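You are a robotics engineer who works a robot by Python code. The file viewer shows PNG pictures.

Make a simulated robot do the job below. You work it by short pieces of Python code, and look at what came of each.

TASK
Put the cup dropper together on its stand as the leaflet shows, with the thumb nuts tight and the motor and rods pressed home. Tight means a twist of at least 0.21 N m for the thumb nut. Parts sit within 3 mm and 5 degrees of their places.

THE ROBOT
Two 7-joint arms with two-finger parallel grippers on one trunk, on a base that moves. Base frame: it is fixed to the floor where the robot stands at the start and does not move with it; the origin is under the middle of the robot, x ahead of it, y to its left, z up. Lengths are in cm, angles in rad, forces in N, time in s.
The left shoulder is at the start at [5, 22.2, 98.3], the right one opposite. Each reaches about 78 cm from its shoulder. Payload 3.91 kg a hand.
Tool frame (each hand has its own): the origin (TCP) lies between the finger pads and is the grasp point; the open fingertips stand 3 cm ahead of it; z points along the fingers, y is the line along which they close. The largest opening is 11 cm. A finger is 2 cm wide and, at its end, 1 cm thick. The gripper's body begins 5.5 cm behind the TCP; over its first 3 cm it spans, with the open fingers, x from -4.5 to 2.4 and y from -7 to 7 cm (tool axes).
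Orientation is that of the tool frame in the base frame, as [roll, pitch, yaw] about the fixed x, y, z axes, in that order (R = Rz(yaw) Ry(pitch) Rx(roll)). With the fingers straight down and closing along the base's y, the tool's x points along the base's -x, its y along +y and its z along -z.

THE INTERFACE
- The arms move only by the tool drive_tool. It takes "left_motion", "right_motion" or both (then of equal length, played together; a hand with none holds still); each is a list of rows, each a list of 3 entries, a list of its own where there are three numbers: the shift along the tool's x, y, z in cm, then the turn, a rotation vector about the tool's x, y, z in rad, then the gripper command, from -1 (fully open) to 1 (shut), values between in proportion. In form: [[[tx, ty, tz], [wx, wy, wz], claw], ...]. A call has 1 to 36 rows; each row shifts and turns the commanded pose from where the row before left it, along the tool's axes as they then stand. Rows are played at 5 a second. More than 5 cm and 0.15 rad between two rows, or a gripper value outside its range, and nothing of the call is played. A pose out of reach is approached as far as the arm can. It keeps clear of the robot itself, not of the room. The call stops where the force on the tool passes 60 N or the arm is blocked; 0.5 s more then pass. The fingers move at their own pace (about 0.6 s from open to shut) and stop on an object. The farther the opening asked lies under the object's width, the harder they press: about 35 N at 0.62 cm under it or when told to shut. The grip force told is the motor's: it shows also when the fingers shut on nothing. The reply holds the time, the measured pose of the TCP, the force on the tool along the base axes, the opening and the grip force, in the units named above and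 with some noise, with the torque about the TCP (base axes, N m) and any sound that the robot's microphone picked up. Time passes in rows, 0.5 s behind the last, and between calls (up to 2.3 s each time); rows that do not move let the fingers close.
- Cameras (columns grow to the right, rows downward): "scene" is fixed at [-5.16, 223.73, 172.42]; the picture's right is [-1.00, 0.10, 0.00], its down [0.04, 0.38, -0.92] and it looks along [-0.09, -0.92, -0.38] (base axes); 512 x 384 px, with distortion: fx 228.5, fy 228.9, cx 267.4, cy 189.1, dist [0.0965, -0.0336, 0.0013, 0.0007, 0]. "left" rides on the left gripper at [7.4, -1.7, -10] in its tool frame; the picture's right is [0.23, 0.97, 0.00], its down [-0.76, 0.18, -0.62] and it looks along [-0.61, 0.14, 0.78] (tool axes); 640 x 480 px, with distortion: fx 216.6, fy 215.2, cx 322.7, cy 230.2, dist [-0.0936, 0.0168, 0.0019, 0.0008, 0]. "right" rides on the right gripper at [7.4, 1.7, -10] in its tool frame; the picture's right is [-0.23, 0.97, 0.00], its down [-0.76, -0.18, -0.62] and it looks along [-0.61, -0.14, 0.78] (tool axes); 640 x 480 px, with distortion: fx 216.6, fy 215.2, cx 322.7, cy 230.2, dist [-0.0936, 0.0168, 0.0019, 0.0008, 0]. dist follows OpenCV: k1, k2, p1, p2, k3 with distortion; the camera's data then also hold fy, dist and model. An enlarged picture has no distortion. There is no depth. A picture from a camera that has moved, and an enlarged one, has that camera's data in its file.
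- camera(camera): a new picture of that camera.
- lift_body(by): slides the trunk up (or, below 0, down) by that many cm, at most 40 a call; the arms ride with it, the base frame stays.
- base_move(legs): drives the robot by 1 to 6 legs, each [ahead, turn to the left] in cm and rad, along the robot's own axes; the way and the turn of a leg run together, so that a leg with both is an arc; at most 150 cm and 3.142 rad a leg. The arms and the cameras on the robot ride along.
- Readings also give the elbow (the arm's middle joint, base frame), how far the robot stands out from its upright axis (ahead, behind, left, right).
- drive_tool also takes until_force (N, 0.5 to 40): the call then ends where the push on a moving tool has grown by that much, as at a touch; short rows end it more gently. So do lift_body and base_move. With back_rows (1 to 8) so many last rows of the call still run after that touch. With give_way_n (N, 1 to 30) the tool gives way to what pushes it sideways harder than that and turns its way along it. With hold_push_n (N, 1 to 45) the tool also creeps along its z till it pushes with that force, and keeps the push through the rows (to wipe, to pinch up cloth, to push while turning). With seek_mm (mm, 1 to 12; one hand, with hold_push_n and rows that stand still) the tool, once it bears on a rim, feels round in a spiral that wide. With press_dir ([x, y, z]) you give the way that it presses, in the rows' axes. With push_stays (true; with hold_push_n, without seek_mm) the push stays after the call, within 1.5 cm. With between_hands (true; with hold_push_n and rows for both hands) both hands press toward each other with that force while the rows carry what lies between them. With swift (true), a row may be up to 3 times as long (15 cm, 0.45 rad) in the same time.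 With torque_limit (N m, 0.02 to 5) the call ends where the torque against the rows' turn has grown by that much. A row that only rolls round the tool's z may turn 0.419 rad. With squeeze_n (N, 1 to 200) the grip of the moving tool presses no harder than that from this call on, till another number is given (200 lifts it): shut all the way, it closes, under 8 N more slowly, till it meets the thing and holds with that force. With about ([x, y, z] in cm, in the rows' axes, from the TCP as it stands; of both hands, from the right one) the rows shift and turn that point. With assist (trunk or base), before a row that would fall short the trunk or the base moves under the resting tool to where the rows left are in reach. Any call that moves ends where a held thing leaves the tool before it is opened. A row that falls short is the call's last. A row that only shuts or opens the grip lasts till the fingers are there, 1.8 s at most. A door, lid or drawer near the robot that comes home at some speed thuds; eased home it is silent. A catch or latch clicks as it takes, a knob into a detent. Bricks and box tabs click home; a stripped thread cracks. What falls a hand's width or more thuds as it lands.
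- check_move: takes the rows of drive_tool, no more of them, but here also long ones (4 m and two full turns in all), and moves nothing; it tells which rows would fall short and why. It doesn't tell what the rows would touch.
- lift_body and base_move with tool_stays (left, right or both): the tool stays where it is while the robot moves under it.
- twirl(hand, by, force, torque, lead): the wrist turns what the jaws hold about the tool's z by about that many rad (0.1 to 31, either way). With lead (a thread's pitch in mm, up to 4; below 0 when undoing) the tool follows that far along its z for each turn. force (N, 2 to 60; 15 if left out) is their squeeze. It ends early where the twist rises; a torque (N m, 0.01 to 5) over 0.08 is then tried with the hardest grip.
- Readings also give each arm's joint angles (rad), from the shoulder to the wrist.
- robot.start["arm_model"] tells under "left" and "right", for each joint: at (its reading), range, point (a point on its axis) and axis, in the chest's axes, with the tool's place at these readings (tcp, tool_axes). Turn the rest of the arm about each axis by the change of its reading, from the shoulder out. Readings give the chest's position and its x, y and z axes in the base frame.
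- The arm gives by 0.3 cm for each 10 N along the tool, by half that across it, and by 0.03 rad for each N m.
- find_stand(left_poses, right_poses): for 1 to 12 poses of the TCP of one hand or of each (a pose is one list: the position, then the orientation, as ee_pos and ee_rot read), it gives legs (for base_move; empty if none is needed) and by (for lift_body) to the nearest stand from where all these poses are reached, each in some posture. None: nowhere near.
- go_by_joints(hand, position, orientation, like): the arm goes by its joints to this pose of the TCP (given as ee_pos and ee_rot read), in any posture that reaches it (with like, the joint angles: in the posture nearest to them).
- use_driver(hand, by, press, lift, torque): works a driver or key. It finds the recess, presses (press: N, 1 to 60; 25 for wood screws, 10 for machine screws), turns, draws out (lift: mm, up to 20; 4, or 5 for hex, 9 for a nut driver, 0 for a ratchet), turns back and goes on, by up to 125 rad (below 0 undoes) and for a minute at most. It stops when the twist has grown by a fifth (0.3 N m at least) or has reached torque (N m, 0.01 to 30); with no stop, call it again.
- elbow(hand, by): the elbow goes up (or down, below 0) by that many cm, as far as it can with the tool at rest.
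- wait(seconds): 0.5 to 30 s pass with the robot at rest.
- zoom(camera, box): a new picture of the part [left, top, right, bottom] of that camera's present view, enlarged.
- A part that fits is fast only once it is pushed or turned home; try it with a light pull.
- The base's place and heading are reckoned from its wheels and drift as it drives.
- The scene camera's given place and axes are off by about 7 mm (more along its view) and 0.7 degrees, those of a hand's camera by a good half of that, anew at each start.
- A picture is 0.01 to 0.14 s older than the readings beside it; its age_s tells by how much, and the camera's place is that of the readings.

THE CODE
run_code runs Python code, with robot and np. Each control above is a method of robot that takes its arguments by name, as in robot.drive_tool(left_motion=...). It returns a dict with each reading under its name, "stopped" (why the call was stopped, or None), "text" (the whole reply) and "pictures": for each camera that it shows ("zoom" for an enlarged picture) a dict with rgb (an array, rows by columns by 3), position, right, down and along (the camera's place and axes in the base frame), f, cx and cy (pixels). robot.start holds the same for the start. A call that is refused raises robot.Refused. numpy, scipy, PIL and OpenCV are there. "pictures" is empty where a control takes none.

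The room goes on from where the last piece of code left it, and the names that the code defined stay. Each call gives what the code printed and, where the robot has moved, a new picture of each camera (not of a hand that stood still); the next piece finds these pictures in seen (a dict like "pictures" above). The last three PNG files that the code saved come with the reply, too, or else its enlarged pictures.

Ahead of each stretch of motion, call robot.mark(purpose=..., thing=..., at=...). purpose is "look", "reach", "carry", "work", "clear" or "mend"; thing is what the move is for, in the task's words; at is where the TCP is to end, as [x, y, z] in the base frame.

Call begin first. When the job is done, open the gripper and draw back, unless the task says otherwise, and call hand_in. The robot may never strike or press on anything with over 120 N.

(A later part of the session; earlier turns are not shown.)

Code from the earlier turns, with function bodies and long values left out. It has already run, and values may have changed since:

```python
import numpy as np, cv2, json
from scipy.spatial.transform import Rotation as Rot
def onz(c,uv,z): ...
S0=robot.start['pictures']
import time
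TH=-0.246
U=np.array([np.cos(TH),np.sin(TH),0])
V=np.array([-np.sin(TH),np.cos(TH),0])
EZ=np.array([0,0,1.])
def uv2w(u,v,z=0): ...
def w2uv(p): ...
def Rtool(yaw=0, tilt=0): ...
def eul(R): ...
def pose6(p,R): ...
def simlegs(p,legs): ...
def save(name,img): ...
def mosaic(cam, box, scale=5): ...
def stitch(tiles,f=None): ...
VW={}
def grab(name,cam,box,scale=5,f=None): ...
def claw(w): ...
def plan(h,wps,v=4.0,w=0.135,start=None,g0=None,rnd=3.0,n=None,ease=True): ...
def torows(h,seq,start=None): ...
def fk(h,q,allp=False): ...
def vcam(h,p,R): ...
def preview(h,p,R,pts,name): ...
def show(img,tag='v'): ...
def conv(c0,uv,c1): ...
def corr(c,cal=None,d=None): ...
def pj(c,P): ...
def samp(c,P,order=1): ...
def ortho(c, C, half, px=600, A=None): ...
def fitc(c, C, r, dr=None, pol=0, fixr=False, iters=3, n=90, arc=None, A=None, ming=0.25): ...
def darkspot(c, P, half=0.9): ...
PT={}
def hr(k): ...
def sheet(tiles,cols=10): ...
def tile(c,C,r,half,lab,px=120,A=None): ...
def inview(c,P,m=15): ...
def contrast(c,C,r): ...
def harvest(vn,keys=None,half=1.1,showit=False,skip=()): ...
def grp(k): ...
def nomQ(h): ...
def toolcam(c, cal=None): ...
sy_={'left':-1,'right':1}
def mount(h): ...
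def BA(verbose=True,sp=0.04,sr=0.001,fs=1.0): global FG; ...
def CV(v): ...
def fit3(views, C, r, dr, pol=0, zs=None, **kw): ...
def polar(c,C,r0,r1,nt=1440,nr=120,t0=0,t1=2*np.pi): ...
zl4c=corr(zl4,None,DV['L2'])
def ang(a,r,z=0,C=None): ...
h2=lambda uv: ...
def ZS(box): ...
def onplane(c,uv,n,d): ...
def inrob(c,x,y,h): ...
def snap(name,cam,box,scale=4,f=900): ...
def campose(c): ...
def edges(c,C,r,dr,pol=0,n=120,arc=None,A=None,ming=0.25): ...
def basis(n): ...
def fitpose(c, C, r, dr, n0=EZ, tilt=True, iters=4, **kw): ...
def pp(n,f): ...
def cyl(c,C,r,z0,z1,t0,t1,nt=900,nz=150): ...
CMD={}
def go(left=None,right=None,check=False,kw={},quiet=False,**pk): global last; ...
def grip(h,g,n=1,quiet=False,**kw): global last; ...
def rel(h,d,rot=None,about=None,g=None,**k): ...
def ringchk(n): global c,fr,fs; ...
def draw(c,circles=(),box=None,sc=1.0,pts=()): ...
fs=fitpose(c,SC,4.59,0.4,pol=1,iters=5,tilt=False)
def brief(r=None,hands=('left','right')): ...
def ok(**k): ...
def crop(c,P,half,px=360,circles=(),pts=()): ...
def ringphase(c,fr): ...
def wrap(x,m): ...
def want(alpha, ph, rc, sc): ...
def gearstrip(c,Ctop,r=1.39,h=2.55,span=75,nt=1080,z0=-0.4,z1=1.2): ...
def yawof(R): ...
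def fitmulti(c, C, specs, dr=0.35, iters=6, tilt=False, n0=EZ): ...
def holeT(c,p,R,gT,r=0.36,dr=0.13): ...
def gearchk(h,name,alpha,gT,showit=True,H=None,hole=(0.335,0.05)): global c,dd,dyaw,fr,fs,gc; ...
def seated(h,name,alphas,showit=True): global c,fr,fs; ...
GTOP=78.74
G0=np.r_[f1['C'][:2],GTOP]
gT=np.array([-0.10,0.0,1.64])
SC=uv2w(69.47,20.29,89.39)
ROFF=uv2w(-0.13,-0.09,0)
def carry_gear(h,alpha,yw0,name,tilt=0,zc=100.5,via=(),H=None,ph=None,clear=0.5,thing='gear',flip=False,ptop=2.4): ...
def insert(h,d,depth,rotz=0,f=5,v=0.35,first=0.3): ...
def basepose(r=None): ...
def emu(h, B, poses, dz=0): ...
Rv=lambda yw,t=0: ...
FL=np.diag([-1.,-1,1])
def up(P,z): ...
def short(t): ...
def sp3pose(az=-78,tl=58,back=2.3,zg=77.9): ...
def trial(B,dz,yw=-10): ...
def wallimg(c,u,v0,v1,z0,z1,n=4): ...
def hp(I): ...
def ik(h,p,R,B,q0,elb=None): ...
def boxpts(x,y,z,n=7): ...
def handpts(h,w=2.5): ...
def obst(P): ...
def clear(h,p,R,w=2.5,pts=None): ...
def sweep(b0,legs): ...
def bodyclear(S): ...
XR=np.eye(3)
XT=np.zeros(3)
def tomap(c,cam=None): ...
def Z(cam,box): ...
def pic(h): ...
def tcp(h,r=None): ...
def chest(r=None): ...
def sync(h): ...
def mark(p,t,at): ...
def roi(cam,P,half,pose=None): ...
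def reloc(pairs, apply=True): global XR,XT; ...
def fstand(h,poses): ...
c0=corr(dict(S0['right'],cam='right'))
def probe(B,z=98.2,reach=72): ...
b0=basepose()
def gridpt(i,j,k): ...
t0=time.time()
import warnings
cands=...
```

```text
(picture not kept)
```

```python
for k in (1,0,-1,-2,-3,-4):
    print('heading %.2f'%gridpt(0,0,k)[2],' '.join('%.1f/%d:%s'%(u,round(gridpt(i,j,k)[1]),(lambda r: '-' if r is None else ('Y' if abs(r[0][0]-u)<.1 else 'o%.1f'%r[0][0]))(probe(gridpt(i,j,k),98.2,73.5))) for u,i,j in cands))
save('blank7.png',np.zeros((8,8,3),np.uint8))
```

```text
heading 0.25 31.4/7:Y 32.3/38:Y 33.5/15:Y 34.3/45:- 35.5/22:Y 36.6/-2:- 37.5/29:Y 38.7/5:- 39.5/36:- 40.7/13:- 41.5/43:- 42.7/20:- 44.7/27:- 45.9/3:-
heading -0.27 31.4/7:Y 32.3/38:Y 33.5/15:Y 34.3/45:- 35.5/22:Y 36.6/-2:- 37.5/29:Y 38.7/5:- 39.5/36:Y 40.7/13:- 41.5/43:- 42.7/20:- 44.7/27:- 45.9/3:-
heading -0.80 31.4/7:Y 32.3/38:Y 33.5/15:Y 34.3/45:- 35.5/22:- 36.6/-2:- 37.5/29:- 38.7/5:- 39.5/36:- 40.7/13:- 41.5/43:- 42.7/20:- 44.7/27:- 45.9/3:-
heading -1.32 31.4/7:Y 32.3/38:Y 33.5/15:Y 34.3/45:- 35.5/22:- 36.6/-2:- 37.5/29:- 38.7/5:- 39.5/36:- 40.7/13:- 41.5/43:- 42.7/20:- 44.7/27:- 45.9/3:-
heading -1.84 31.4/7:Y 32.3/38:Y 33.5/15:Y 34.3/45:- 35.5/22:- 36.6/-2:- 37.5/29:- 38.7/5:- 39.5/36:- 40.7/13:- 41.5/43:- 42.7/20:- 44.7/27:- 45.9/3:-
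heading -2.37 31.4/7:- 32.3/38:- 33.5/15:- 34.3/45:- 35.5/22:- 36.6/-2:- 37.5/29:- 38.7/5:- 39.5/36:- 40.7/13:- 41.5/43:- 42.7/20:- 44.7/27:- 45.9/3:-
at 62 s; pictures: scene, blank7.png
```

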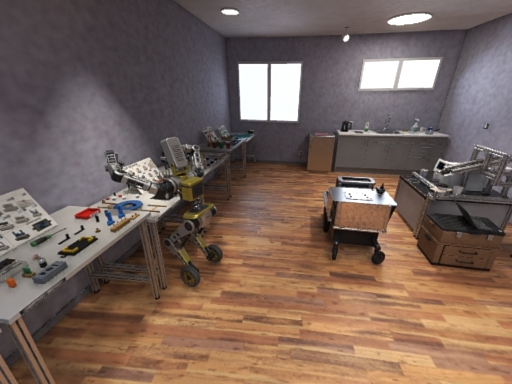

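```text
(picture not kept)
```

```python
b0=basepose(); legs=[[-4.0,0.0],[0.0,float(-0.80-b0[2])],[9.3,0.0]]; S=sweep(b0,legs); bodyclear(S); print(S[-1],np.linalg.norm(S[:,:2]-[58,62.3],axis=1)[[0,39,79,100,-1]])
mark('mend','stand for the far gears',uv2w(95,13,104))
last=robot.base_move(legs=legs); brief(); print(basepose()); CMD.clear()
```

```text
to legs [np.float64(11.7), np.float64(25.0), np.float64(20.4)] hip to edge 3.5
[42.152 30.608 -0.8  ] [32.002 33.534 33.534 34.226 35.433]
left uv [ 89.66  23.53 104.16] rot [-3.14   0.005  2.156] F [0.4, 0.7, 0.7] T [-0.03, 0.03, 0.0] w 4.74 g 0.0 elbow [ 81.  48. 112.] q [ 2.17  0.64 -1.74  1.17 -1.19  1.93 -2.58]
right uv [ 51.81   2.24 103.98] rot [ 3.138 -0.001  2.355] F [-0.6, 0.2, 0.9] T [0.03, 0.02, -0.01] w 4.24 g 0.0 elbow [ 24.  -6. 117.] q [ 2.45  0.68 -1.83  1.78 -0.84  1.74 -2.27]
t 68.3 chest [35.87 37.49 98.22] stopped stopped in leg 2: the robot was blocked (the scanner: something stands in the base's way); the commanded pose is now the measured one ['stops so far: 3', "stopped in leg 2: the robot was blocked (the scanner: something stands in the base's way); the commanded pose is now the measured one"]
[35.592 37.3   -0.73  98.22 ]
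at 68 s; pictures: scene, right, left
```

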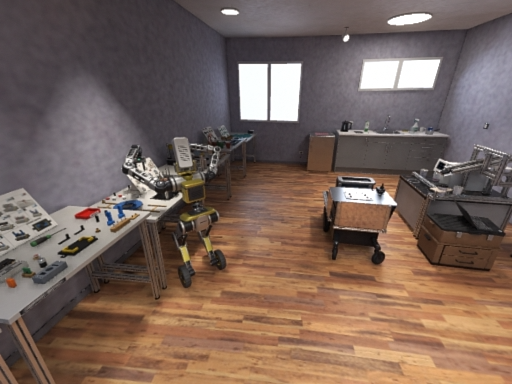

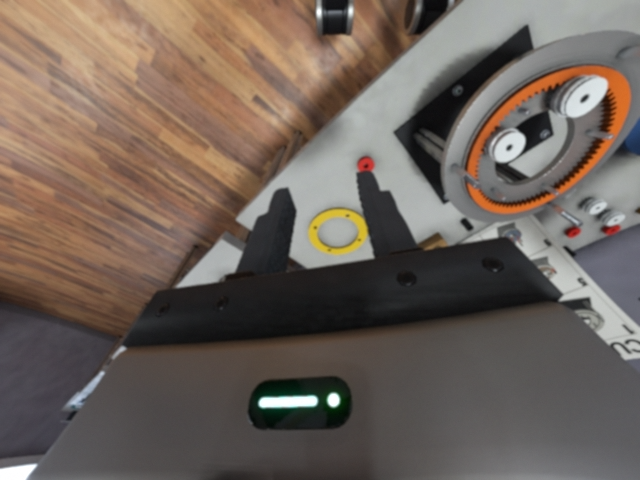

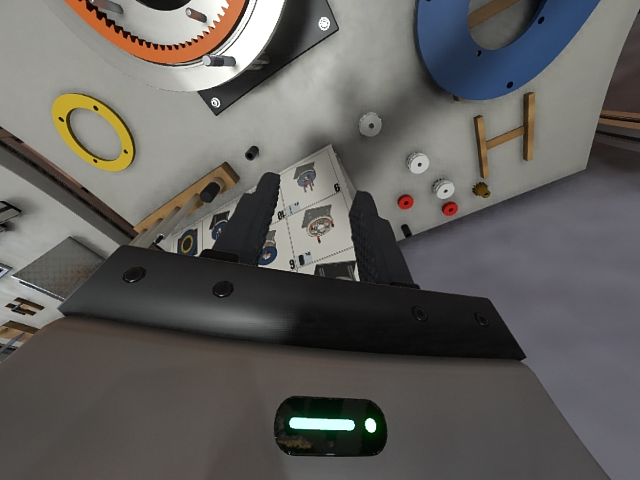

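```python
EP=2
def relocate(h,name,keys,box,half=1.1,extra=()):
    c=snap(name,h,box,4,900); prs=list(extra); tl=[]
    for k in keys:
        if not inview(c,PT[k]): continue
        f=fitc(c,darkspot(c,PT[k],half),hr(k),0.2,pol=1)
        if f and f['inl']>0.6 and abs(f['r']-hr(k))<0.06 and contrast(c,f['C'],f['r'])[0]>25: prs.append((f['C'],PT[k])); tl.append(tile(c,f['C'],f['r'],0.8,k,80))
    reloc(prs); print('base',basepose()); show(sheet(tl,len(tl))); return snap(name,h,box,4,900)
c=relocate('left','L17',['y1','y2','y3','y4','g2','g3','g4','n2','n3','cH3','cr3','cr4'],[40,0,560,250])
B=basepose()[:3]
def trial2(B,dz,yw=-20):
    out=[]; R=Rv(yw); st=[(uv2w(80,30,99),R),(uv2w(92,36,90),R)]
    for n,P,z,t in [('g2',PT['g2'],80.5,0),('g3',PT['g3'],80.5,0),('g4',PT['g4'],80.5,0),('g4t',PT['g4'],80.5,8),('pin',PT['pinion'],80.5,14),('n2',PT['n2'],79.3,0),('n3',PT['n3'],79.3,0),('sp2',PT['sp2'],80.5,15),('sp1',PT['sp1'],80.5,0)]:
        R2=Rv(yw,t); out.append(n+' '+short(emu('left',B,st+[(up(P,85)-1.8*R2[:,2]*[1,1,0],R2),(up(P,z)-1.8*R2[:,2]*[1,1,0],R2)],dz)))
    for n,P,z,y in [('A',ang(180,6),94,90),('A-',ang(180,6),94,-90),('D',ang(72,6),94,yw),('E',ang(0,6),94,yw),('F',ang(288,6),94,yw),('s1',ang(120,9.68),94,yw),('s2',ang(240,9.68),94,yw),('s3',ang(0,9.68),94,yw)]:
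        out.append(n+' '+short(emu('left',B,[(uv2w(80,25,101),R),(up(P,101),Rv(y)),(up(P,z),Rv(y))],dz)))
    print(np.round(B,2),dz,' | '.join(out))
sync('left'); trial2(B,0)
for B_ in [(34.7,38.1,-1.3),(35.7,34.3,-1.3),(34.8,38,-1.1),(36.8,36,-1.5)]:
    trial2(B_,0); p,R=sp3pose(-78,58); pre=p+9*V+[0,0,1.5]
    for dz in (0,-5): print('  sp3',dz,short(emu('left',B_,[(uv2w(80,32,97),Rv(30)),(uv2w(98,36,88),Rv(100)),(uv2w(107,32,86),Rv(-70,45)@FL),(p+5*V-2*U+[0,0,1.5],R),(p,R)],dz)))
```

```text
turn 0.0004 shift [ 0.23 -0.03  0.  ] res [0.05 0.05 0.06 0.06 0.01 0.01 0.05 0.04 0.07 0.05 0.06 0.04]
base [35.817 37.252 -0.73  98.22 ]
[35.82 37.25 -0.73] 0 g2 ok | g3 ok | g4 ok | g4t ok | pin r3, 4:j 7:0.9/0.0 | n2 r3, 4:j 7:1.4/0.0 | n3 r3, 4:j 7:6.5/0.0 | sp2 r3, 4:j 7:4.1/0.035 | sp1 ok | A ok | A- ok | D ok | E ok | F ok | s1 ok | s2 ok | s3 ok
[34.7 38.1 -1.3] 0 g2 r1, 2, 3, 4:j 1, 6:10.5/0.297 | g3 r1, 2, 3, 4:j 1, 6:10.5/0.297 | g4 r1, 2, 3, 4:j 1, 6:10.5/0.297 | g4t r1, 2, 3, 4:j 1, 6:10.5/0.297 | pin r1, 2, 3, 4:j 1, 6:10.5/0.297 | n2 r1, 2, 3, 4:j 1, 6:10.5/0.297 | n3 r1, 2, 3, 4:j 1, 6:10.5/0.297 | sp2 r1, 2, 3, 4:j 1, 6:10.5/0.297 | sp1 r1, 2, 3:j 1, 6:10.5/0.297 | A r1, 2:j 1, 6:6.0/0.192 | A- r1, 2:j 1, 6:6.0/0.192 | D r1, 2, 3:j 1, 6:6.0/0.192 | E r1, 2:j 1, 6:6.0/0.192 | F r1, 2:j 1, 6:6.0/0.192 | s1 r1, 2, 3:j 1, 6:6.0/0.192 | s2 r1, 2:j 1, 6:6.0/0.192 | s3 r1, 2:j 1, 6:6.0/0.192
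  sp3 0 r1, 2, 3, 4:j 1, 6:12.2/0.611
  sp3 -5 r1, 2, 3, 4:j 1, 6:13.0/0.663
[35.7 34.3 -1.3] 0 g2 r1, 2, 3, 4:j 1, 6:13.9/0.367 | g3 r1, 2, 3, 4:j 1, 6:13.9/0.367 | g4 r1, 2, 3, 4:j 1, 6:13.9/0.367 | g4t r1, 2, 3, 4:j 1, 6:13.9/0.367 | pin r1, 2, 3, 4:j 1, 6:13.9/0.367 | n2 r1, 2, 3, 4:j 1, 6:13.9/0.367 | n3 r1, 2, 3, 4:j 1, 6:13.9/0.367 | sp2 r1, 2, 3, 4:j 1, 6:13.9/0.367 | sp1 r1, 2, 3:j 1, 6:13.9/0.367 | A r1, 2:j 1, 6:9.3/0.279 | A- r1, 2:j 1, 6:9.3/0.279 | D r1, 2, 3:j 1, 6:9.3/0.279 | E r1, 2, 3:j 1, 6:9.3/0.279 | F r1, 2:j 1, 6:9.3/0.279 | s1 r1, 2, 3:j 1, 6:9.3/0.279 | s2 r1, 2:j 1, 6:9.3/0.279 | s3 r1, 2, 3:j 1, 6:9.3/0.279
  sp3 0 r1, 2, 3, 4:j 1, 6:15.6/0.716
  sp3 -5 r1, 2, 3, 4:j 1, 6:16.4/0.768
[34.8 38.  -1.1] 0 g2 r1, 2, 3:j 1, 6:0.9/0.017 | g3 r1, 2, 3, 4:j 1, 6:0.9/0.017 | g4 r1, 2, 3, 4:j 1, 6:0.9/0.017 | g4t r1, 2, 3, 4:j 1, 6:0.9/0.017 | pin r1, 2, 3, 4:j 1, 6:0.9/0.017 | n2 r1, 2, 3:j 1, 6:0.9/0.017 | n3 r1, 2, 3, 4:j 1, 6:0.9/0.017 | sp2 r1, 2, 3:j 1, 6:0.9/0.017 | sp1 r1, 2, 3:j 1, 6:0.9/0.017 | A ok | A- ok | D ok | E ok | F ok | s1 ok | s2 ok | s3 ok
  sp3 0 r1, 2, 3, 5:j 1, 6:2.6/0.14
  sp3 -5 r1, 2, 3, 5:j 1, 6:3.8/0.227
[36.8 36.  -1.5] 0 g2 r1, 2, 3, 4:j 1, 6:20.6/0.524 | g3 r1, 2, 3, 4:j 1, 6:20.6/0.524 | g4 r1, 2, 3, 4:j 1, 6:20.6/0.524 | g4t r1, 2, 3, 4:j 1, 6:20.6/0.524 | pin r1, 2, 3, 4:j 1, 6:20.6/0.524 | n2 r1, 2, 3, 4:j 1, 6:20.6/0.524 | n3 r1, 2, 3, 4:j 1, 6:20.6/0.524 | sp2 r1, 2, 3, 4:j 1, 6:20.6/0.524 | sp1 r1, 2, 3, 4:j 1, 6:20.6/0.524 | A r1, 2, 3:j 1, 6:16.4/0.489 | A- r1, 2, 3:j 1, 6:16.4/0.489 | D r1, 2, 3:j 1, 6:16.4/0.489 | E r1, 2, 3:j 1, 6:16.4/0.489 | F r1, 2, 3:j 1, 6:16.4/0.489 | s1 r1, 2, 3:j 1, 6:16.4/0.489 | s2 r1, 2:j 1, 6:16.4/0.489 | s3 r1, 2, 3:j 1, 6:16.4/0.489
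  sp3 0 r1, 2, 3, 4, 5:j 1, 6:22.1/0.977
  sp3 -5 r1, 2, 3, 4, 5:j 1, 6:22.8/1.012
at 68 s; pictures: scene, v37.png
```

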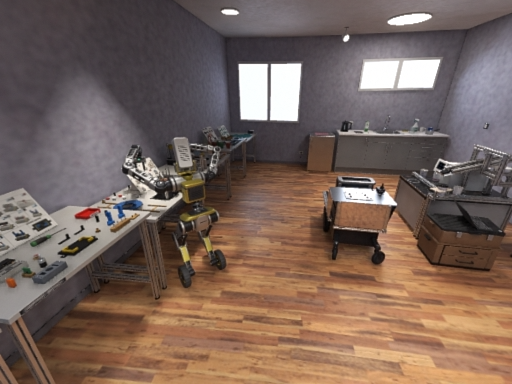

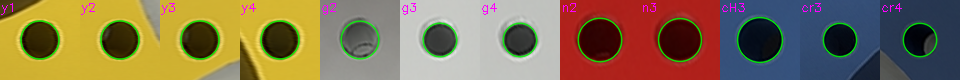

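```python
GH=2.8
def pick_gear(k,yw,tilt=0,via=(),name='g',thing='gear'):
    global gT,c,p,R,G0
    h='left'; Rg=Rv(yw,tilt); G0=up(PT[k],GTOP); pg=G0-[0,0,0.6]-2.4*Rg[:,2]
    wp=list(via)+[(pg+[0,0,7],Rg,claw(4.8)),(pg+[0,0,3.2],Rg,None)]
    if not ok(left=wp+[(pg,Rg,None)],rnd=4): return False
    mark('reach',thing,pg); go(left=wp,rnd=4,quiet=True)
    c=snap(name+'a',h,roi(h,G0,3.5),5,1100); p,R=campose(VW[name+'a'])
    f1=fitc(c,G0-[0,0,.05],0.335,0.3,pol=1); f2=fitc(c,G0,1.576,0.3,pol=-1,fixr=True)
    print('seen',w2uv(f1['C']-G0).round(2),round(f1['inl'],2),w2uv(f2['C']-G0).round(2),round(f2['inl'],2))
    G1=up((f1 if f1['inl']>0.7 and abs(f1['r']-.335)<.04 else f2)['C'],GTOP)
    if np.linalg.norm(G1-G0)>0.5: show(crop(c,G0,4,400)); return False
    G0=G1; rel(h,G0-[0,0,0.6]-2.4*Rg[:,2]-p,v=2,quiet=True); grip(h,1.0)
    c=snap(name+'b',h,[270,140,380,260],6,1300); p,R=campose(VW[name+'b'])
    f1=fitc(c,G0-[0,0,.05],0.335,0.25,pol=1); f2=fitpose(c,f1['C']+[0,0,.05],1.576,0.07,tilt=False,pol=0)
    print('hole in tool',R.T@(f1['C']+[0,0,.05]-p),round(f1['inl'],2),'rim in tool',R.T@(f2['C']-p),f2['inl'],'yaw',yawof(R))
    gT=R.T@(f1['C']+[0,0,.05]-p)
    show(np.vstack([np.hstack([crop(c,f1['C'],3,360,[(f1['C']+[0,0,.05],1.576,EZ,(0,255,0))]),crop(c,f2['C'],3,360,[(f2['C'],1.576,EZ,(0,255,0))]),np.zeros((360,360,3),np.uint8)]),gearstrip(c,f1['C']+[0,0,.05],1.37,2.72)]))
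    return True
pick_gear('g2',-10,name='L18',thing='gear 3',via=[(uv2w(91,29,97),Rv(-20),None)])
```

```text
seen [-0.1   0.01 -0.05] 0.62 [-0.08  0.01  0.  ] 0.63
left uv [93.98 30.05 80.63] rot [-3.141  0.001  2.705] F [0.1, 1.5, -0.5] T [0.0, -0.03, -0.01] w 3.38 g 35.0 elbow [ 83.  56. 103.] q [ 1.86  0.99 -1.94  1.55 -1.41  1.44 -2.06]
t 72.5 chest [35.86 37.51 98.53] stopped None ['stops so far: 3']
hole in tool [0.332 0.003 1.775] 0.36 rim in tool [0.366 0.005 1.644] 45 yaw -10.257012271461033
at 73 s; pictures: scene, left, v38.png
```

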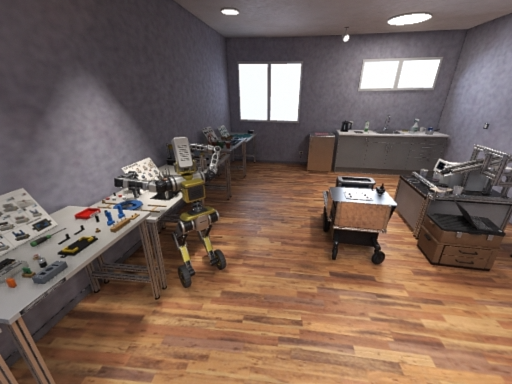

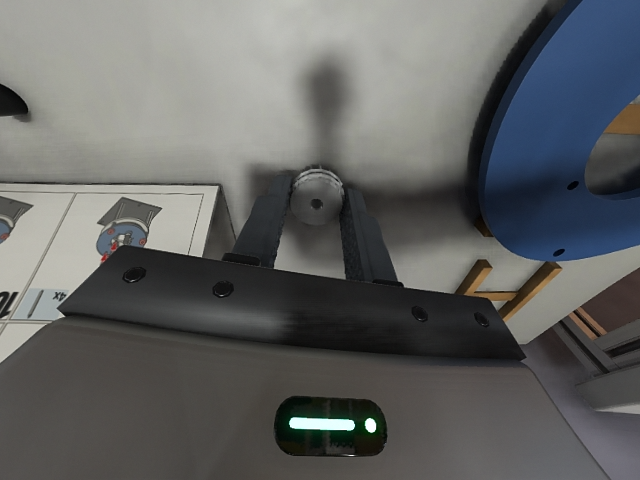

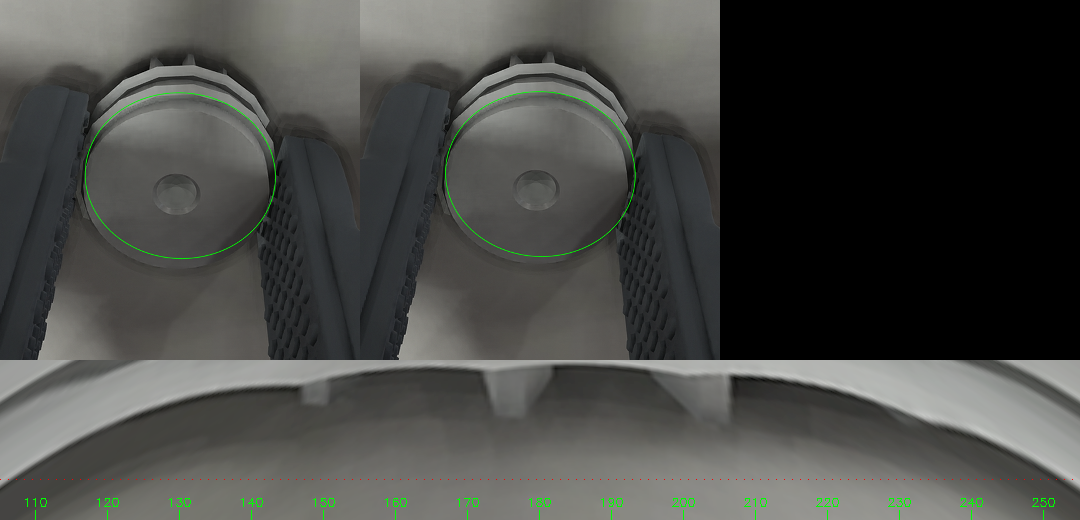

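```python
def hough(c,C,circs,rng=0.5,res=0.02,A=None,n0=EZ):
    # best place in the plane for concentric circles (radius, height)
    a,b=basis(np.array(n0,float)); S=0; k=int(rng/res)
    for r,dz in circs:
        half=r+rng+0.15; m=int(half/res); half=m*res
        im=ortho(c,C+dz*np.array(n0),half,2*m+1,(a,b)).astype(np.float32); im=np.log(im+8)
        im=cv2.GaussianBlur(im,(0,0),max(0.8,0.6*np.linalg.norm(C-c['position'])/c['f']/res)); gy,gx=np.gradient(im,axis=(0,1)); th=np.linspace(0,2*np.pi,96,endpoint=False); s=0
        for t in th:
            i=int(round(m+r/res*np.sin(t))); j=int(round(m+r/res*np.cos(t))); g=gy[i-k:i+k+1,j-k:j+k+1]*np.sin(t)+gx[i-k:i+k+1,j-k:j+k+1]*np.cos(t)
            s=s+np.minimum(np.linalg.norm(g,axis=2),0.05)
        S=S+s/96
    S=cv2.GaussianBlur(S,(0,0),0.8); i,j=np.unravel_index(S.argmax(),S.shape)
    return np.array(C)+(k-i)*res*a+(k-j)*res*b, float(S.max()/np.median(S))
def hough3(c,C,circs,rng=0.5,zs=(-.3,-.2,-.1,0,.1,.2,.3),**kw):
    best=None; v=(C-c['position'])/(C-c['position'])[2]; sc=[]
    for dz in zs:
        P,s=hough(c,C+v*dz,circs,rng,**kw); sc.append(round(s,2))
        if best is None or s>best[1]: best=(P,s)
    return best[0],sc
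GC=[(1.576,0),(0.335,-0.05),(0.39,0)]
P,sc=hough3(c,G0,GC,0.7); print(R.T@(P-p),sc)
P0,s0=hough(c,G0,GC,0.7); print(R.T@(P0-p),s0)
f2=fitpose(c,P0,1.576,0.05,tilt=False,pol=0); print(R.T@(f2['C']-p),f2['inl'])
show(np.vstack([np.hstack([crop(c,P,3,360,[(P,1.576,EZ,(0,255,0))]),crop(c,P0,3,360,[(P0,1.576,EZ,(0,255,0))]),crop(c,P0,3,360,[(f2['C'],1.576,EZ,(0,255,0))])]),gearstrip(c,P0,1.37,2.72)]))
```

```text
[ 0.152 -0.011  1.675] [2.24, 2.42, 2.46, 2.5, 2.5, 2.47, 2.46]
[ 0.093 -0.     1.775] 2.4957878752316587
[0.001 0.003 1.901] 85
at 73 s; pictures: v39.png
```

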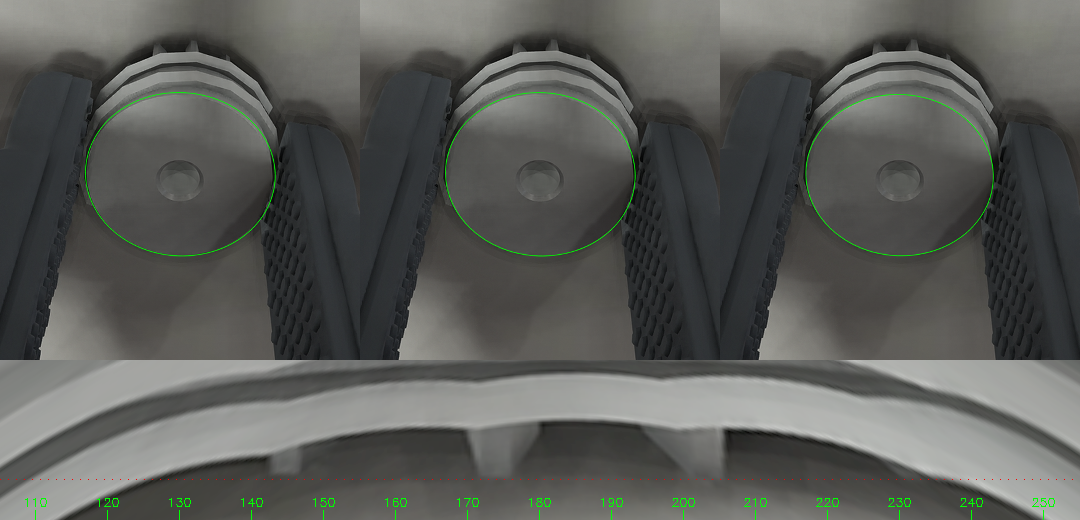

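```python
gT=np.array([0.03,0.0,1.86]); gph=24.0-yawof(R); PH=-2.05
def carry_gear(h,alpha,yw0,tilt=0,zc=100.5,via=(),H=None,clear=0.5,thing='gear',ptop=2.4,z0=None):
    H=H or GH
    yw=yw0+wrap(want(alpha,PH,SC+ROFF,SC)-gph-yw0,30); Rp=Rv(yw,tilt); print('yaw',yw)
    ph_=ang(alpha,6,SC[2]+ptop+clear+H)-Rp@gT; p0=CMD[h][0]
    wp=[(np.r_[p0[:2],z0 or zc],None,None)]+list(via)+[(np.r_[ph_[:2],zc],Rp,None),(ph_,Rp,None)]
    if ok(**{h:wp},rnd=3.5):
        mark('carry',thing,ph_-[0,0,3]); go(**{h:wp},rnd=3.5); return True
if carry_gear('left',288,-25,z0=90,via=[(uv2w(85,25,100.5),Rv(-20),None)],thing='gear 3'):
    p,R=gearchk('left','L19',288,gT)
```

```text
yaw -38.79264280533815
left uv [71.31 14.42 96.95] rot [3.139 0.003 2.207] F [0.0, -0.3, 0.3] T [0.01, 0.0, 0.0] w 3.38 g 34.8 elbow [ 79.  42. 112.] q [ 2.1   0.42 -1.68  1.61 -1.09  1.67 -1.9 ]
t 75.5 chest [35.89 37.55 98.25] stopped None ['stops so far: 3']
stand [69.41  20.157 89.249] normal(u,v) [0. 0.] [92, 121] 234 0.0108
hole-model [-0.01 -0.   -0.05] ring off [-0.12 -0.09  1.03] 106
to pin [ 0.03 -0.02 -5.74] bottom over plate 2.94 ring phase -2.13 dyaw 0.2 tool z [ 0.002 -0.004 -1.   ]
at 75 s; pictures: scene, left, v40.png
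```

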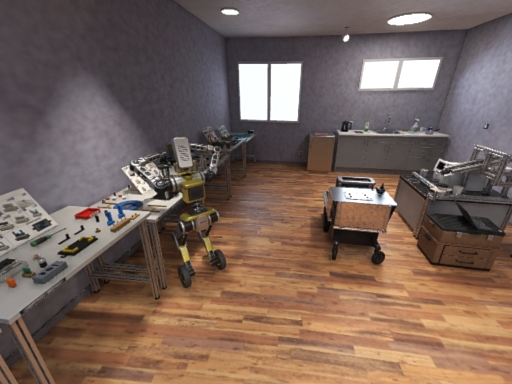

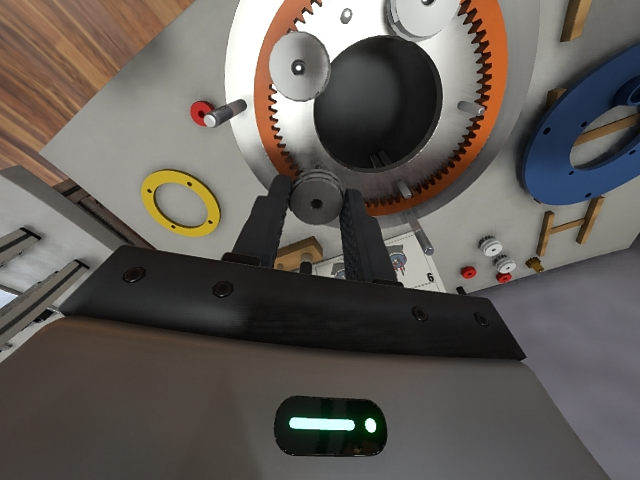

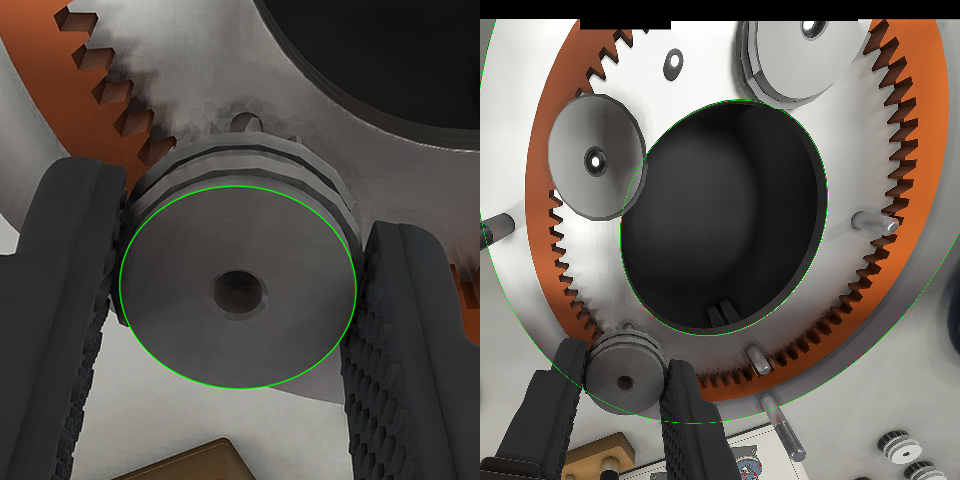

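```python
insert('left',dd,3.0,dyaw)
p,R=gearchk('left','L20',288,gT,False)
if -dd[2]-GH<0.35:
    mark('work','gear 3',CMD['left'][0])
    rel('left',[0,0,0.12],rot=[0,0,np.radians(16)],about=CMD['left'][0]+CMD['left'][1]@gT,w=0.07,kw=dict(torque_limit=0.25))
    p,R=gearchk('left','L21',288,gT,False)
show(crop(c,fs['C'],10,500))
```

```text
left uv [71.46 14.5  94.04] rot [3.139 0.005 2.207] F [-0.7, -1.1, 1.7] T [0.0, -0.01, -0.01] w 3.38 g 34.8 elbow [ 80.  42. 111.] q [ 2.08  0.43 -1.72  1.66 -1.12  1.6  -1.89]
t 77.6 chest [35.76 37.59 98.06] stopped None ['stops so far: 3']
stand [69.56  20.163 89.385] normal(u,v) [0. 0.] [89, 125] 238 0.012
hole-model [ 0.03 -0.02 -0.05] ring off [-0.11 -0.09  1.03] 104
to pin [ 0.03 -0.01 -2.84] bottom over plate 0.04 ring phase -2.22 dyaw -0.1 tool z [ 0.003 -0.002 -1.   ]
left uv [71.5  14.46 94.06] rot [ 3.137 -0.002  2.488] F [-0.4, 0.2, -0.5] T [0.02, -0.02, 0.01] w 3.38 g 34.7 elbow [ 80.  42. 112.] q [ 2.09  0.42 -1.75  1.65 -1.09  1.59 -1.62]
t 79.1 chest [35.77 37.58 98.05] stopped None ['stops so far: 3']
stand [69.383 20.169 89.405] normal(u,v) [0. 0.] [77, 114] 225 0.0094
hole-model [ 0.01 -0.   -0.05] ring off [ 0.02 -0.06  1.02] 115
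to pin [-0.    0.01 -2.87] bottom over plate 0.07 ring phase -1.46 dyaw -5.5 tool z [-0.002  0.005 -1.   ]
at 79 s; pictures: scene, left, v41.png
```

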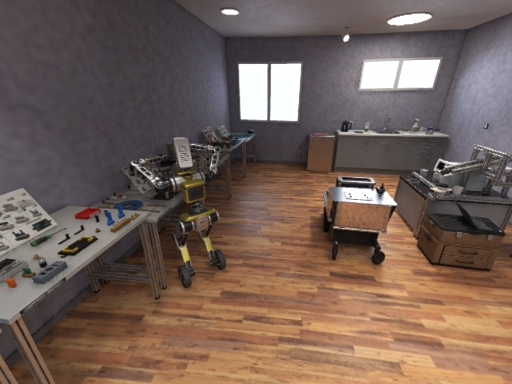

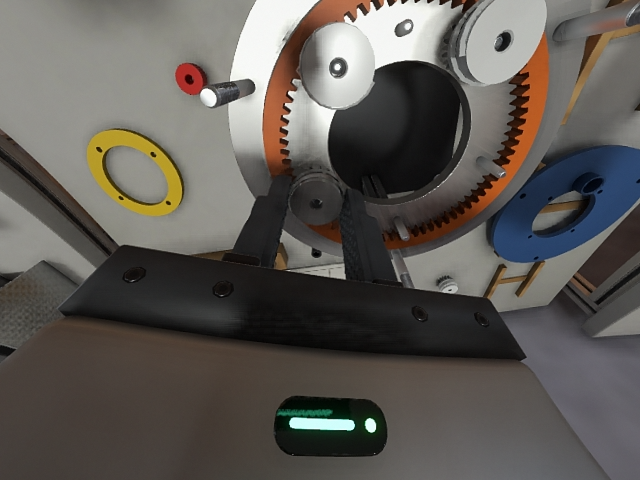

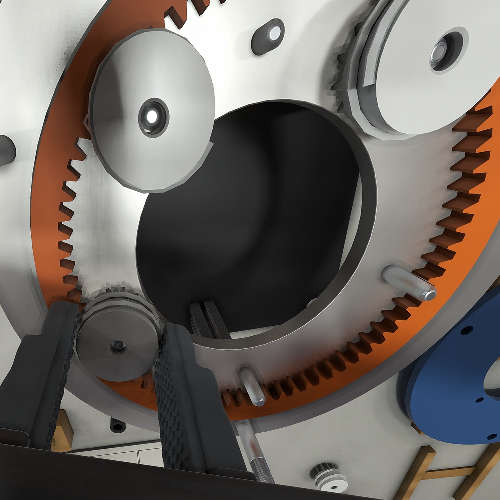

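```python
PH=-1.46; ROFF=uv2w(0.02,-0.06); SC=uv2w(69.45,20.17,89.37)
def pick_gear(k,yw,tilt=0,via=(),name='g',thing='gear'):
    global gT,c,p,R,G0
    h='left'; Rg=Rv(yw,tilt); G0=up(PT[k],GTOP); pg=G0-[0,0,0.6]-2.4*Rg[:,2]
    wp=list(via)+[(pg+[0,0,6],Rg,claw(4.8)),(pg+[0,0,3.0],Rg,None)]
    if not ok(left=wp+[(pg,Rg,None)],rnd=4): return False
    mark('reach',thing,pg); go(left=wp,rnd=4,quiet=True)
    c=snap(name+'a',h,roi(h,G0,3.5),5,1100); p,R=campose(VW[name+'a'])
    G1,s0=hough(c,G0,GC,0.7); print('seen',w2uv(G1-G0).round(2),round(s0,2))
    if np.linalg.norm(G1-G0)>0.5: show(crop(c,G0,4,400)); return False
    G0=G1; rel(h,G0-[0,0,0.6]-2.4*Rg[:,2]-p,v=2,quiet=True); grip(h,1.0)
    c=snap(name+'b',h,[270,140,380,260],6,1300); p,R=campose(VW[name+'b'])
    P0,s0=hough(c,G0,GC,0.6); f2=fitpose(c,P0,1.576,0.05,tilt=False,pol=0)
    print('hough in tool',R.T@(P0-p),round(s0,2),'rim in tool',R.T@(f2['C']-p),f2['inl'],'yaw',yawof(R))
    P=(P0+f2['C'])/2; gT=R.T@(P-p)
    show(np.hstack([crop(c,P,2.5,160,[(P,1.576,EZ,(0,255,0))]),gearstrip(c,P,1.37,2.72)]))
    return True
mark('clear','gear 3',CMD['left'][0]+[0,0,5])
grip('left',claw(4.3),quiet=True); sync('left')
pick_gear('g3',0,name='L22',thing='gear 4',via=[(up(CMD['left'][0],99.5),None,None),(uv2w(86,27,99.5),Rv(-15),None),(uv2w(100,34,92),Rv(0),None)])
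```

```text
seen [ 0.12 -0.    0.  ] 2.99
left uv [103.45  35.13  80.4 ] rot [3.138 0.004 2.88 ] F [0.5, -0.3, 0.5] T [0.02, -0.01, 0.0] w 3.36 g 34.8 elbow [ 84.  56. 102.] q [ 1.81  0.96 -1.94  1.14 -1.38  1.48 -2.27]
t 84.7 chest [35.87 37.58 98.28] stopped None ['stops so far: 3']
hough in tool [-0.037  0.002  1.764] 2.46 rim in tool [-0.057  0.001  1.789] 64 yaw 0.02026939870072927
at 85 s; pictures: scene, left, v42.png
```

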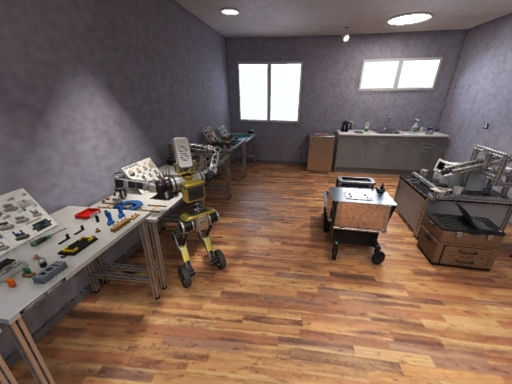

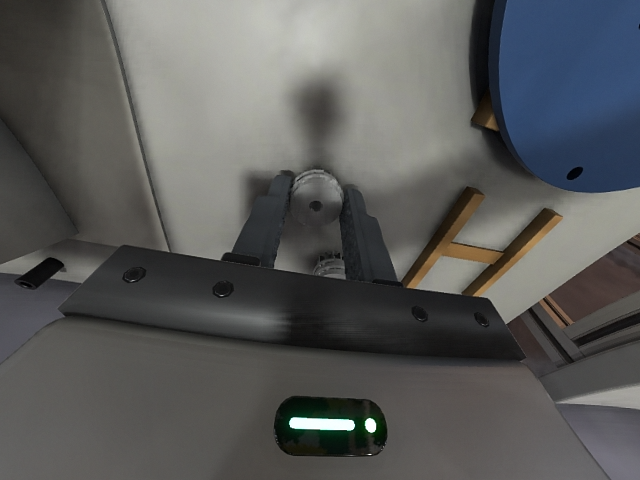

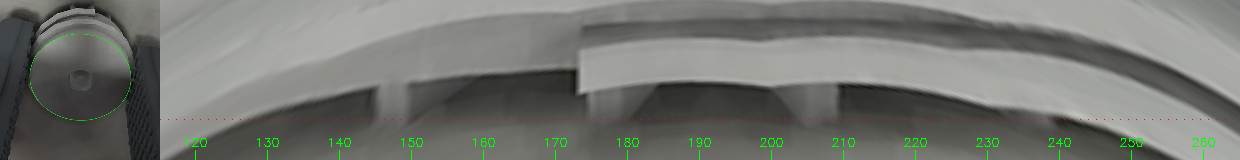

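```python
cP=snap('L22p','left',[0,30,180,300],4,800); pP=campose(VW['L22p'])
gph=27.1-yawof(R)
if carry_gear('left',0,-10,z0=89,via=[(uv2w(88,28,100.5),Rv(-10),None)],thing='gear 4'):
    p,R=gearchk('left','L23',0,gT)
```

```text
yaw -23.704862224477893
left uv [75.42 20.13 96.7 ] rot [ 3.141 -0.003  2.467] F [0.1, 0.2, -1.0] T [0.01, -0.01, 0.0] w 3.36 g 34.8 elbow [ 81.  48. 112.] q [ 2.14  0.63 -1.72  1.74 -1.09  1.68 -1.73]
t 87.9 chest [35.89 37.61 98.29] stopped None ['stops so far: 3']
stand [69.472 20.169 89.376] normal(u,v) [0. 0.] [70, 117] 227 0.0086
hole-model [-0.02  0.   -0.05] ring off [-0.   -0.06  1.03] 86
to pin [ 0.11  0.09 -5.53] bottom over plate 2.73 ring phase -1.42 dyaw 0.3 tool z [-0.004  0.002 -1.   ]
at 88 s; pictures: scene, left, v43.png
```

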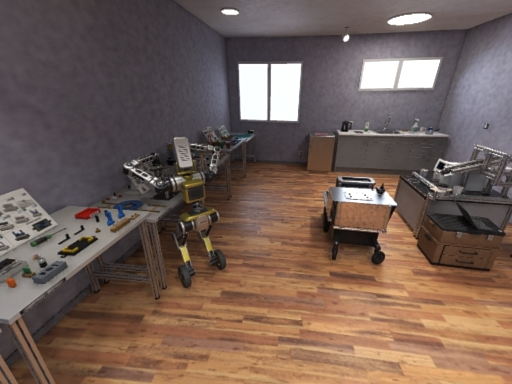

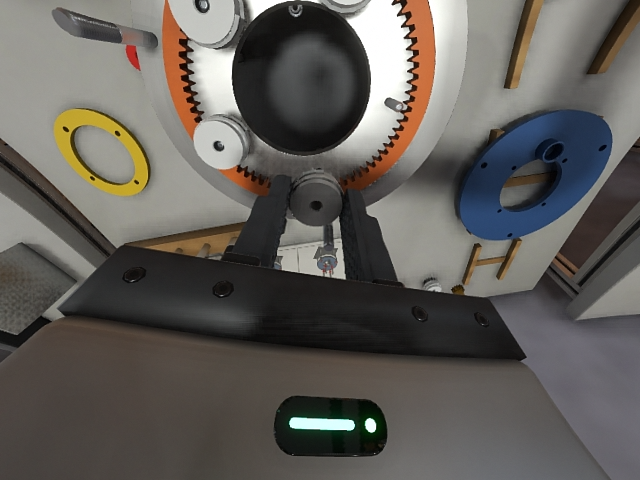

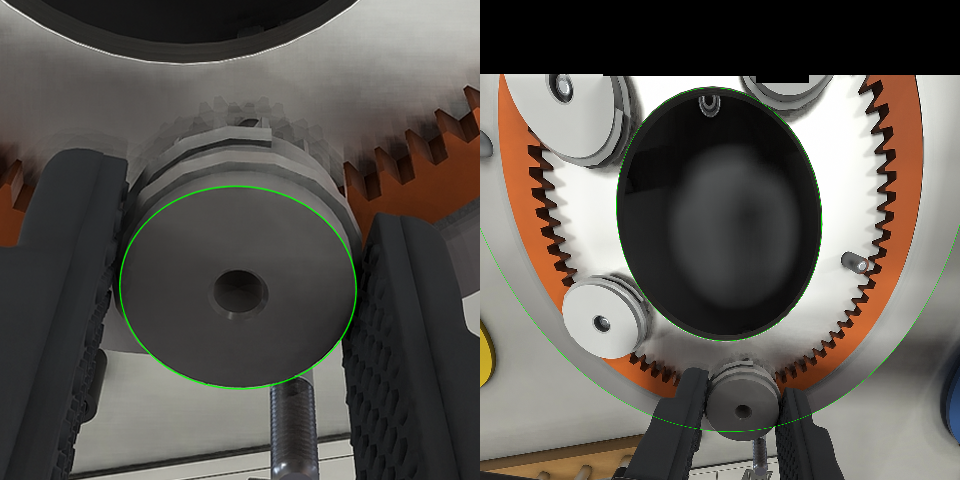

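```python
insert('left',dd,2.85,dyaw,first=0.15)
p,R=gearchk('left','L24',0,gT,False)
if -dd[2]-GH<0.35:
    mark('work','gear 4',CMD['left'][0])
    rel('left',[0,0,0.12],rot=[0,0,np.radians(11)],about=CMD['left'][0]+CMD['left'][1]@gT,w=0.07,kw=dict(torque_limit=0.25))
    p,R=gearchk('left','L25',0,gT,False)
show(crop(c,fs['C'],10,400))
```

```text
left uv [75.55 20.32 94.07] rot [-3.141 -0.001  2.475] F [-0.4, -1.0, -0.1] T [-0.04, 0.01, 0.01] w 3.36 g 34.4 elbow [ 82.  48. 111.] q [ 2.12  0.65 -1.77  1.79 -1.12  1.62 -1.71]
t 90.0 chest [35.89 37.6  98.24] stopped None ['stops so far: 3']
stand [69.456 20.073 89.41 ] normal(u,v) [0. 0.] [65, 119] 221 0.0067
hole-model [-0.01  0.04 -0.05] ring off [ 0.   -0.06  1.03] 81
to pin [ 0.   -0.07 -2.97] bottom over plate 0.17 ring phase -1.44 dyaw -0.2 tool z [-0.002 -0.001 -1.   ]
left uv [75.54 20.29 94.11] rot [3.14  0.003 2.662] F [-0.5, 1.1, 0.2] T [-0.04, -0.02, -0.03] w 3.36 g 34.8 elbow [ 81.  48. 111.] q [ 2.13  0.65 -1.78  1.79 -1.11  1.61 -1.53]
t 91.3 chest [35.89 37.61 98.24] stopped None ['stops so far: 3']
stand [69.506 20.103 89.45 ] normal(u,v) [0. 0.] [69, 121] 219 0.007
hole-model [-0.02 -0.   -0.05] ring off [0.01 0.05 1.03] 80
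to pin [ 0.01 -0.06 -3.01] bottom over plate 0.21 ring phase -0.73 dyaw -1.6 tool z [ 0.003  0.001 -1.   ]
at 91 s; pictures: scene, left, v44.png
```

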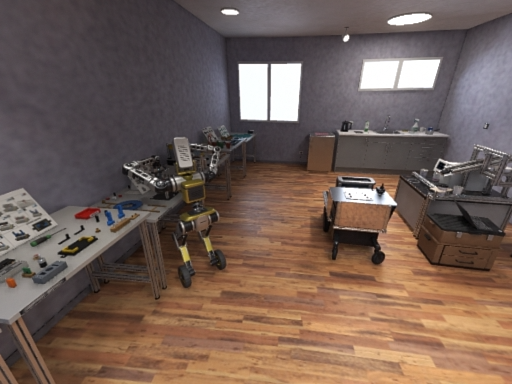

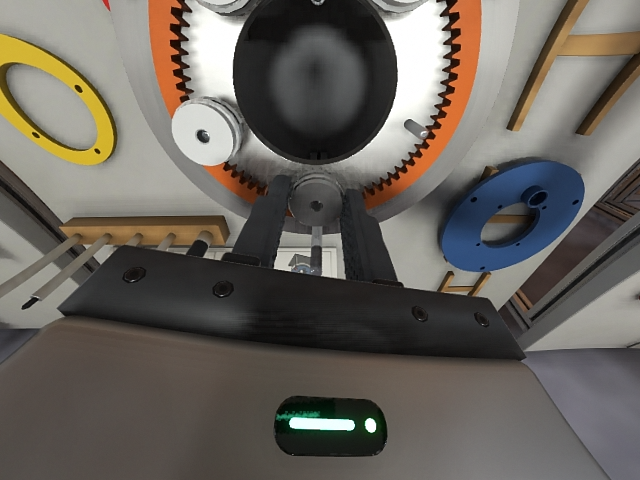

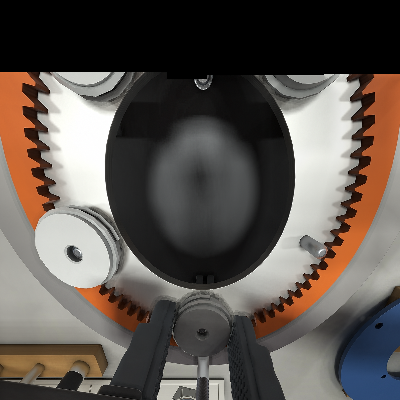

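```python
PH=-0.73; ROFF=uv2w(0.01,0.05); SC=uv2w(69.48,20.13,89.41)
mark('clear','gear 4',CMD['left'][0]+[0,0,5])
grip('left',claw(4.3),quiet=True); sync('left')
pick_gear('g4',0,tilt=7,name='L26',thing='gear 5',via=[(up(CMD['left'][0],99.5),None,None),(uv2w(86,28,99.5),Rv(-10),None),(uv2w(104,36,91),Rv(0,7),None)])
```

```text
seen [0.24 0.04 0.  ] 2.53
left uv [110.67  38.19  80.51] rot [-3.14   0.119  2.889] F [1.0, 0.5, 0.4] T [-0.02, -0.01, -0.01] w 3.29 g 34.7 elbow [ 84.  53. 101.] q [ 1.74  0.88 -1.9   0.81 -1.42  1.41 -2.5 ]
t 96.5 chest [35.81 37.5  98.02] stopped None ['stops so far: 3']
hough in tool [-0.098  0.009  1.812] 2.54 rim in tool [-0.118  0.002  1.835] 66 yaw 0.3181827277617672
at 97 s; pictures: scene, left, v45.png
```

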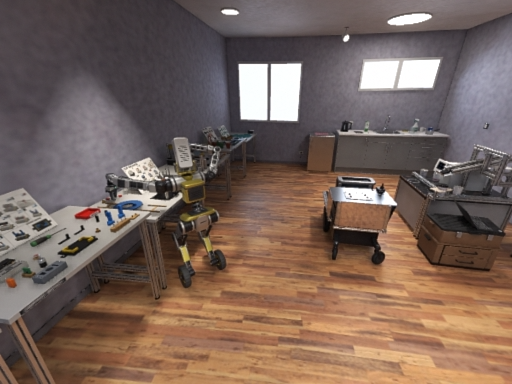

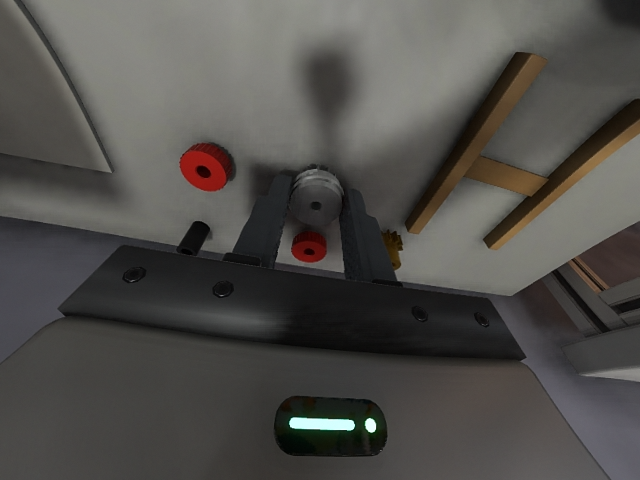

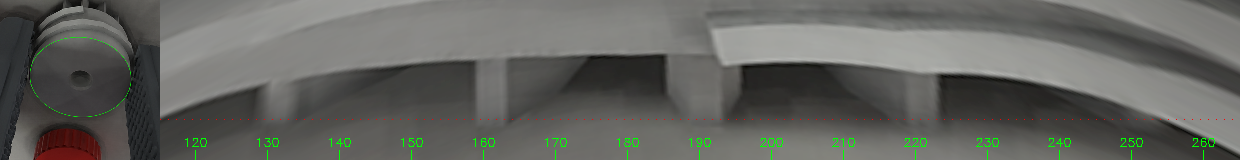

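```python
cN=snap('L26p','left',[150,120,420,280],5,1100)
gph=11.1-yawof(R)
if carry_gear('left',72,-12,tilt=7,z0=88,via=[(uv2w(86,30,100.5),Rv(-10,7),None)],thing='gear 5'):
    p,R=gearchk('left','L27',72,gT)
```

```text
yaw 0.12181412916713086
left uv [71.11 25.74 96.68] rot [3.137 0.117 2.882] F [0.4, 0.8, 0.9] T [-0.02, -0.01, 0.03] w 3.29 g 34.7 elbow [ 80.  52. 114.] q [ 2.32  0.73 -1.78  2.06 -1.05  1.64 -1.14]
t 100.2 chest [35.84 37.66 98.26] stopped None ['stops so far: 3']
stand [69.491 20.205 89.392] normal(u,v) [0. 0.] [89, 119] 225 0.0071
hole-model [-0.01 -0.01 -0.05] ring off [0.01 0.06 1.04] 92
to pin [-0.11  0.09 -5.57] bottom over plate 2.77 ring phase -0.82 dyaw -0.3 tool z [ 0.112  0.003 -0.994]
at 100 s; pictures: scene, left, v46.png
```

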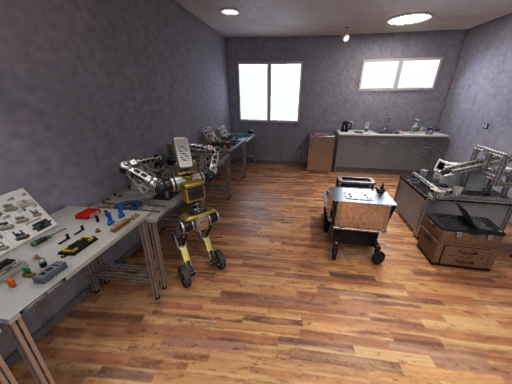

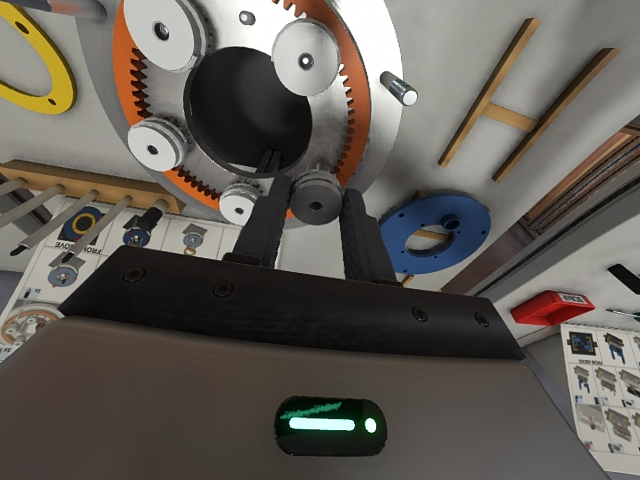

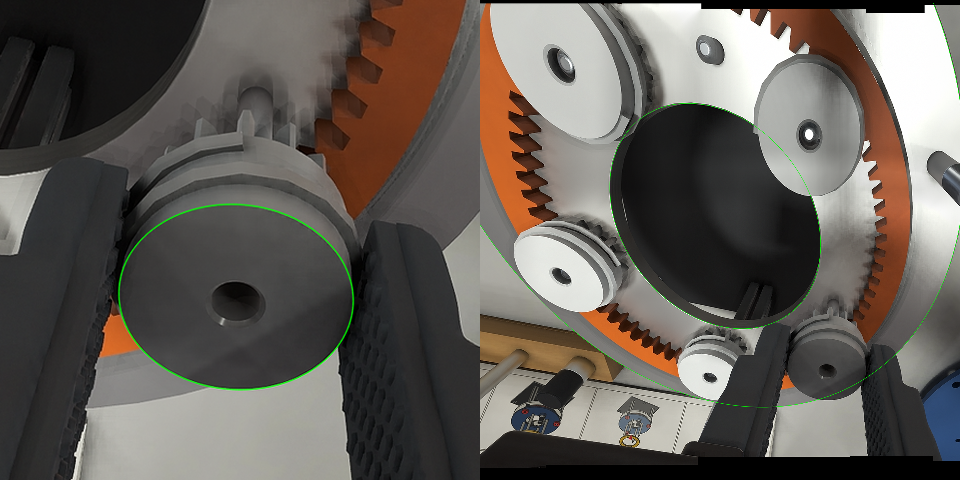

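```python
insert('left',dd,2.9,dyaw,first=0.15)
p,R=gearchk('left','L28',72,gT,False)
# the pinion's and nuts' sizes from the stored views
c9=corr(VW['L2']); 
ims=[crop(zl4c,PT['pinion']-[0,0,1.5],2.6,360),crop(cN,PT['n2']-[0,0,.6],2.6,360),crop(cN,PT['sp2']-[0,0,1.3],2.6,360)]
show(np.hstack(ims))
```

```text
left uv [71.03 26.   94.  ] rot [-3.139  0.123  2.88 ] F [0.7, -2.8, 1.2] T [-0.1, -0.01, 0.0] w 3.29 g 34.7 elbow [ 81.  52. 113.] q [ 2.27  0.74 -1.8   2.13 -1.11  1.59 -1.1 ]
t 102.4 chest [35.84 37.63 98.26] stopped None ['stops so far: 3']
stand [69.488 20.146 89.315] normal(u,v) [0. 0.] [86, 105] 207 0.0081
hole-model [-0.01 -0.01 -0.05] ring off [0.01 0.05 1.03] 88
to pin [ 0.02 -0.04 -2.86] bottom over plate 0.06 ring phase -0.74 dyaw 0.2 tool z [ 0.117 -0.001 -0.993]
at 102 s; pictures: scene, left, v47.png
```

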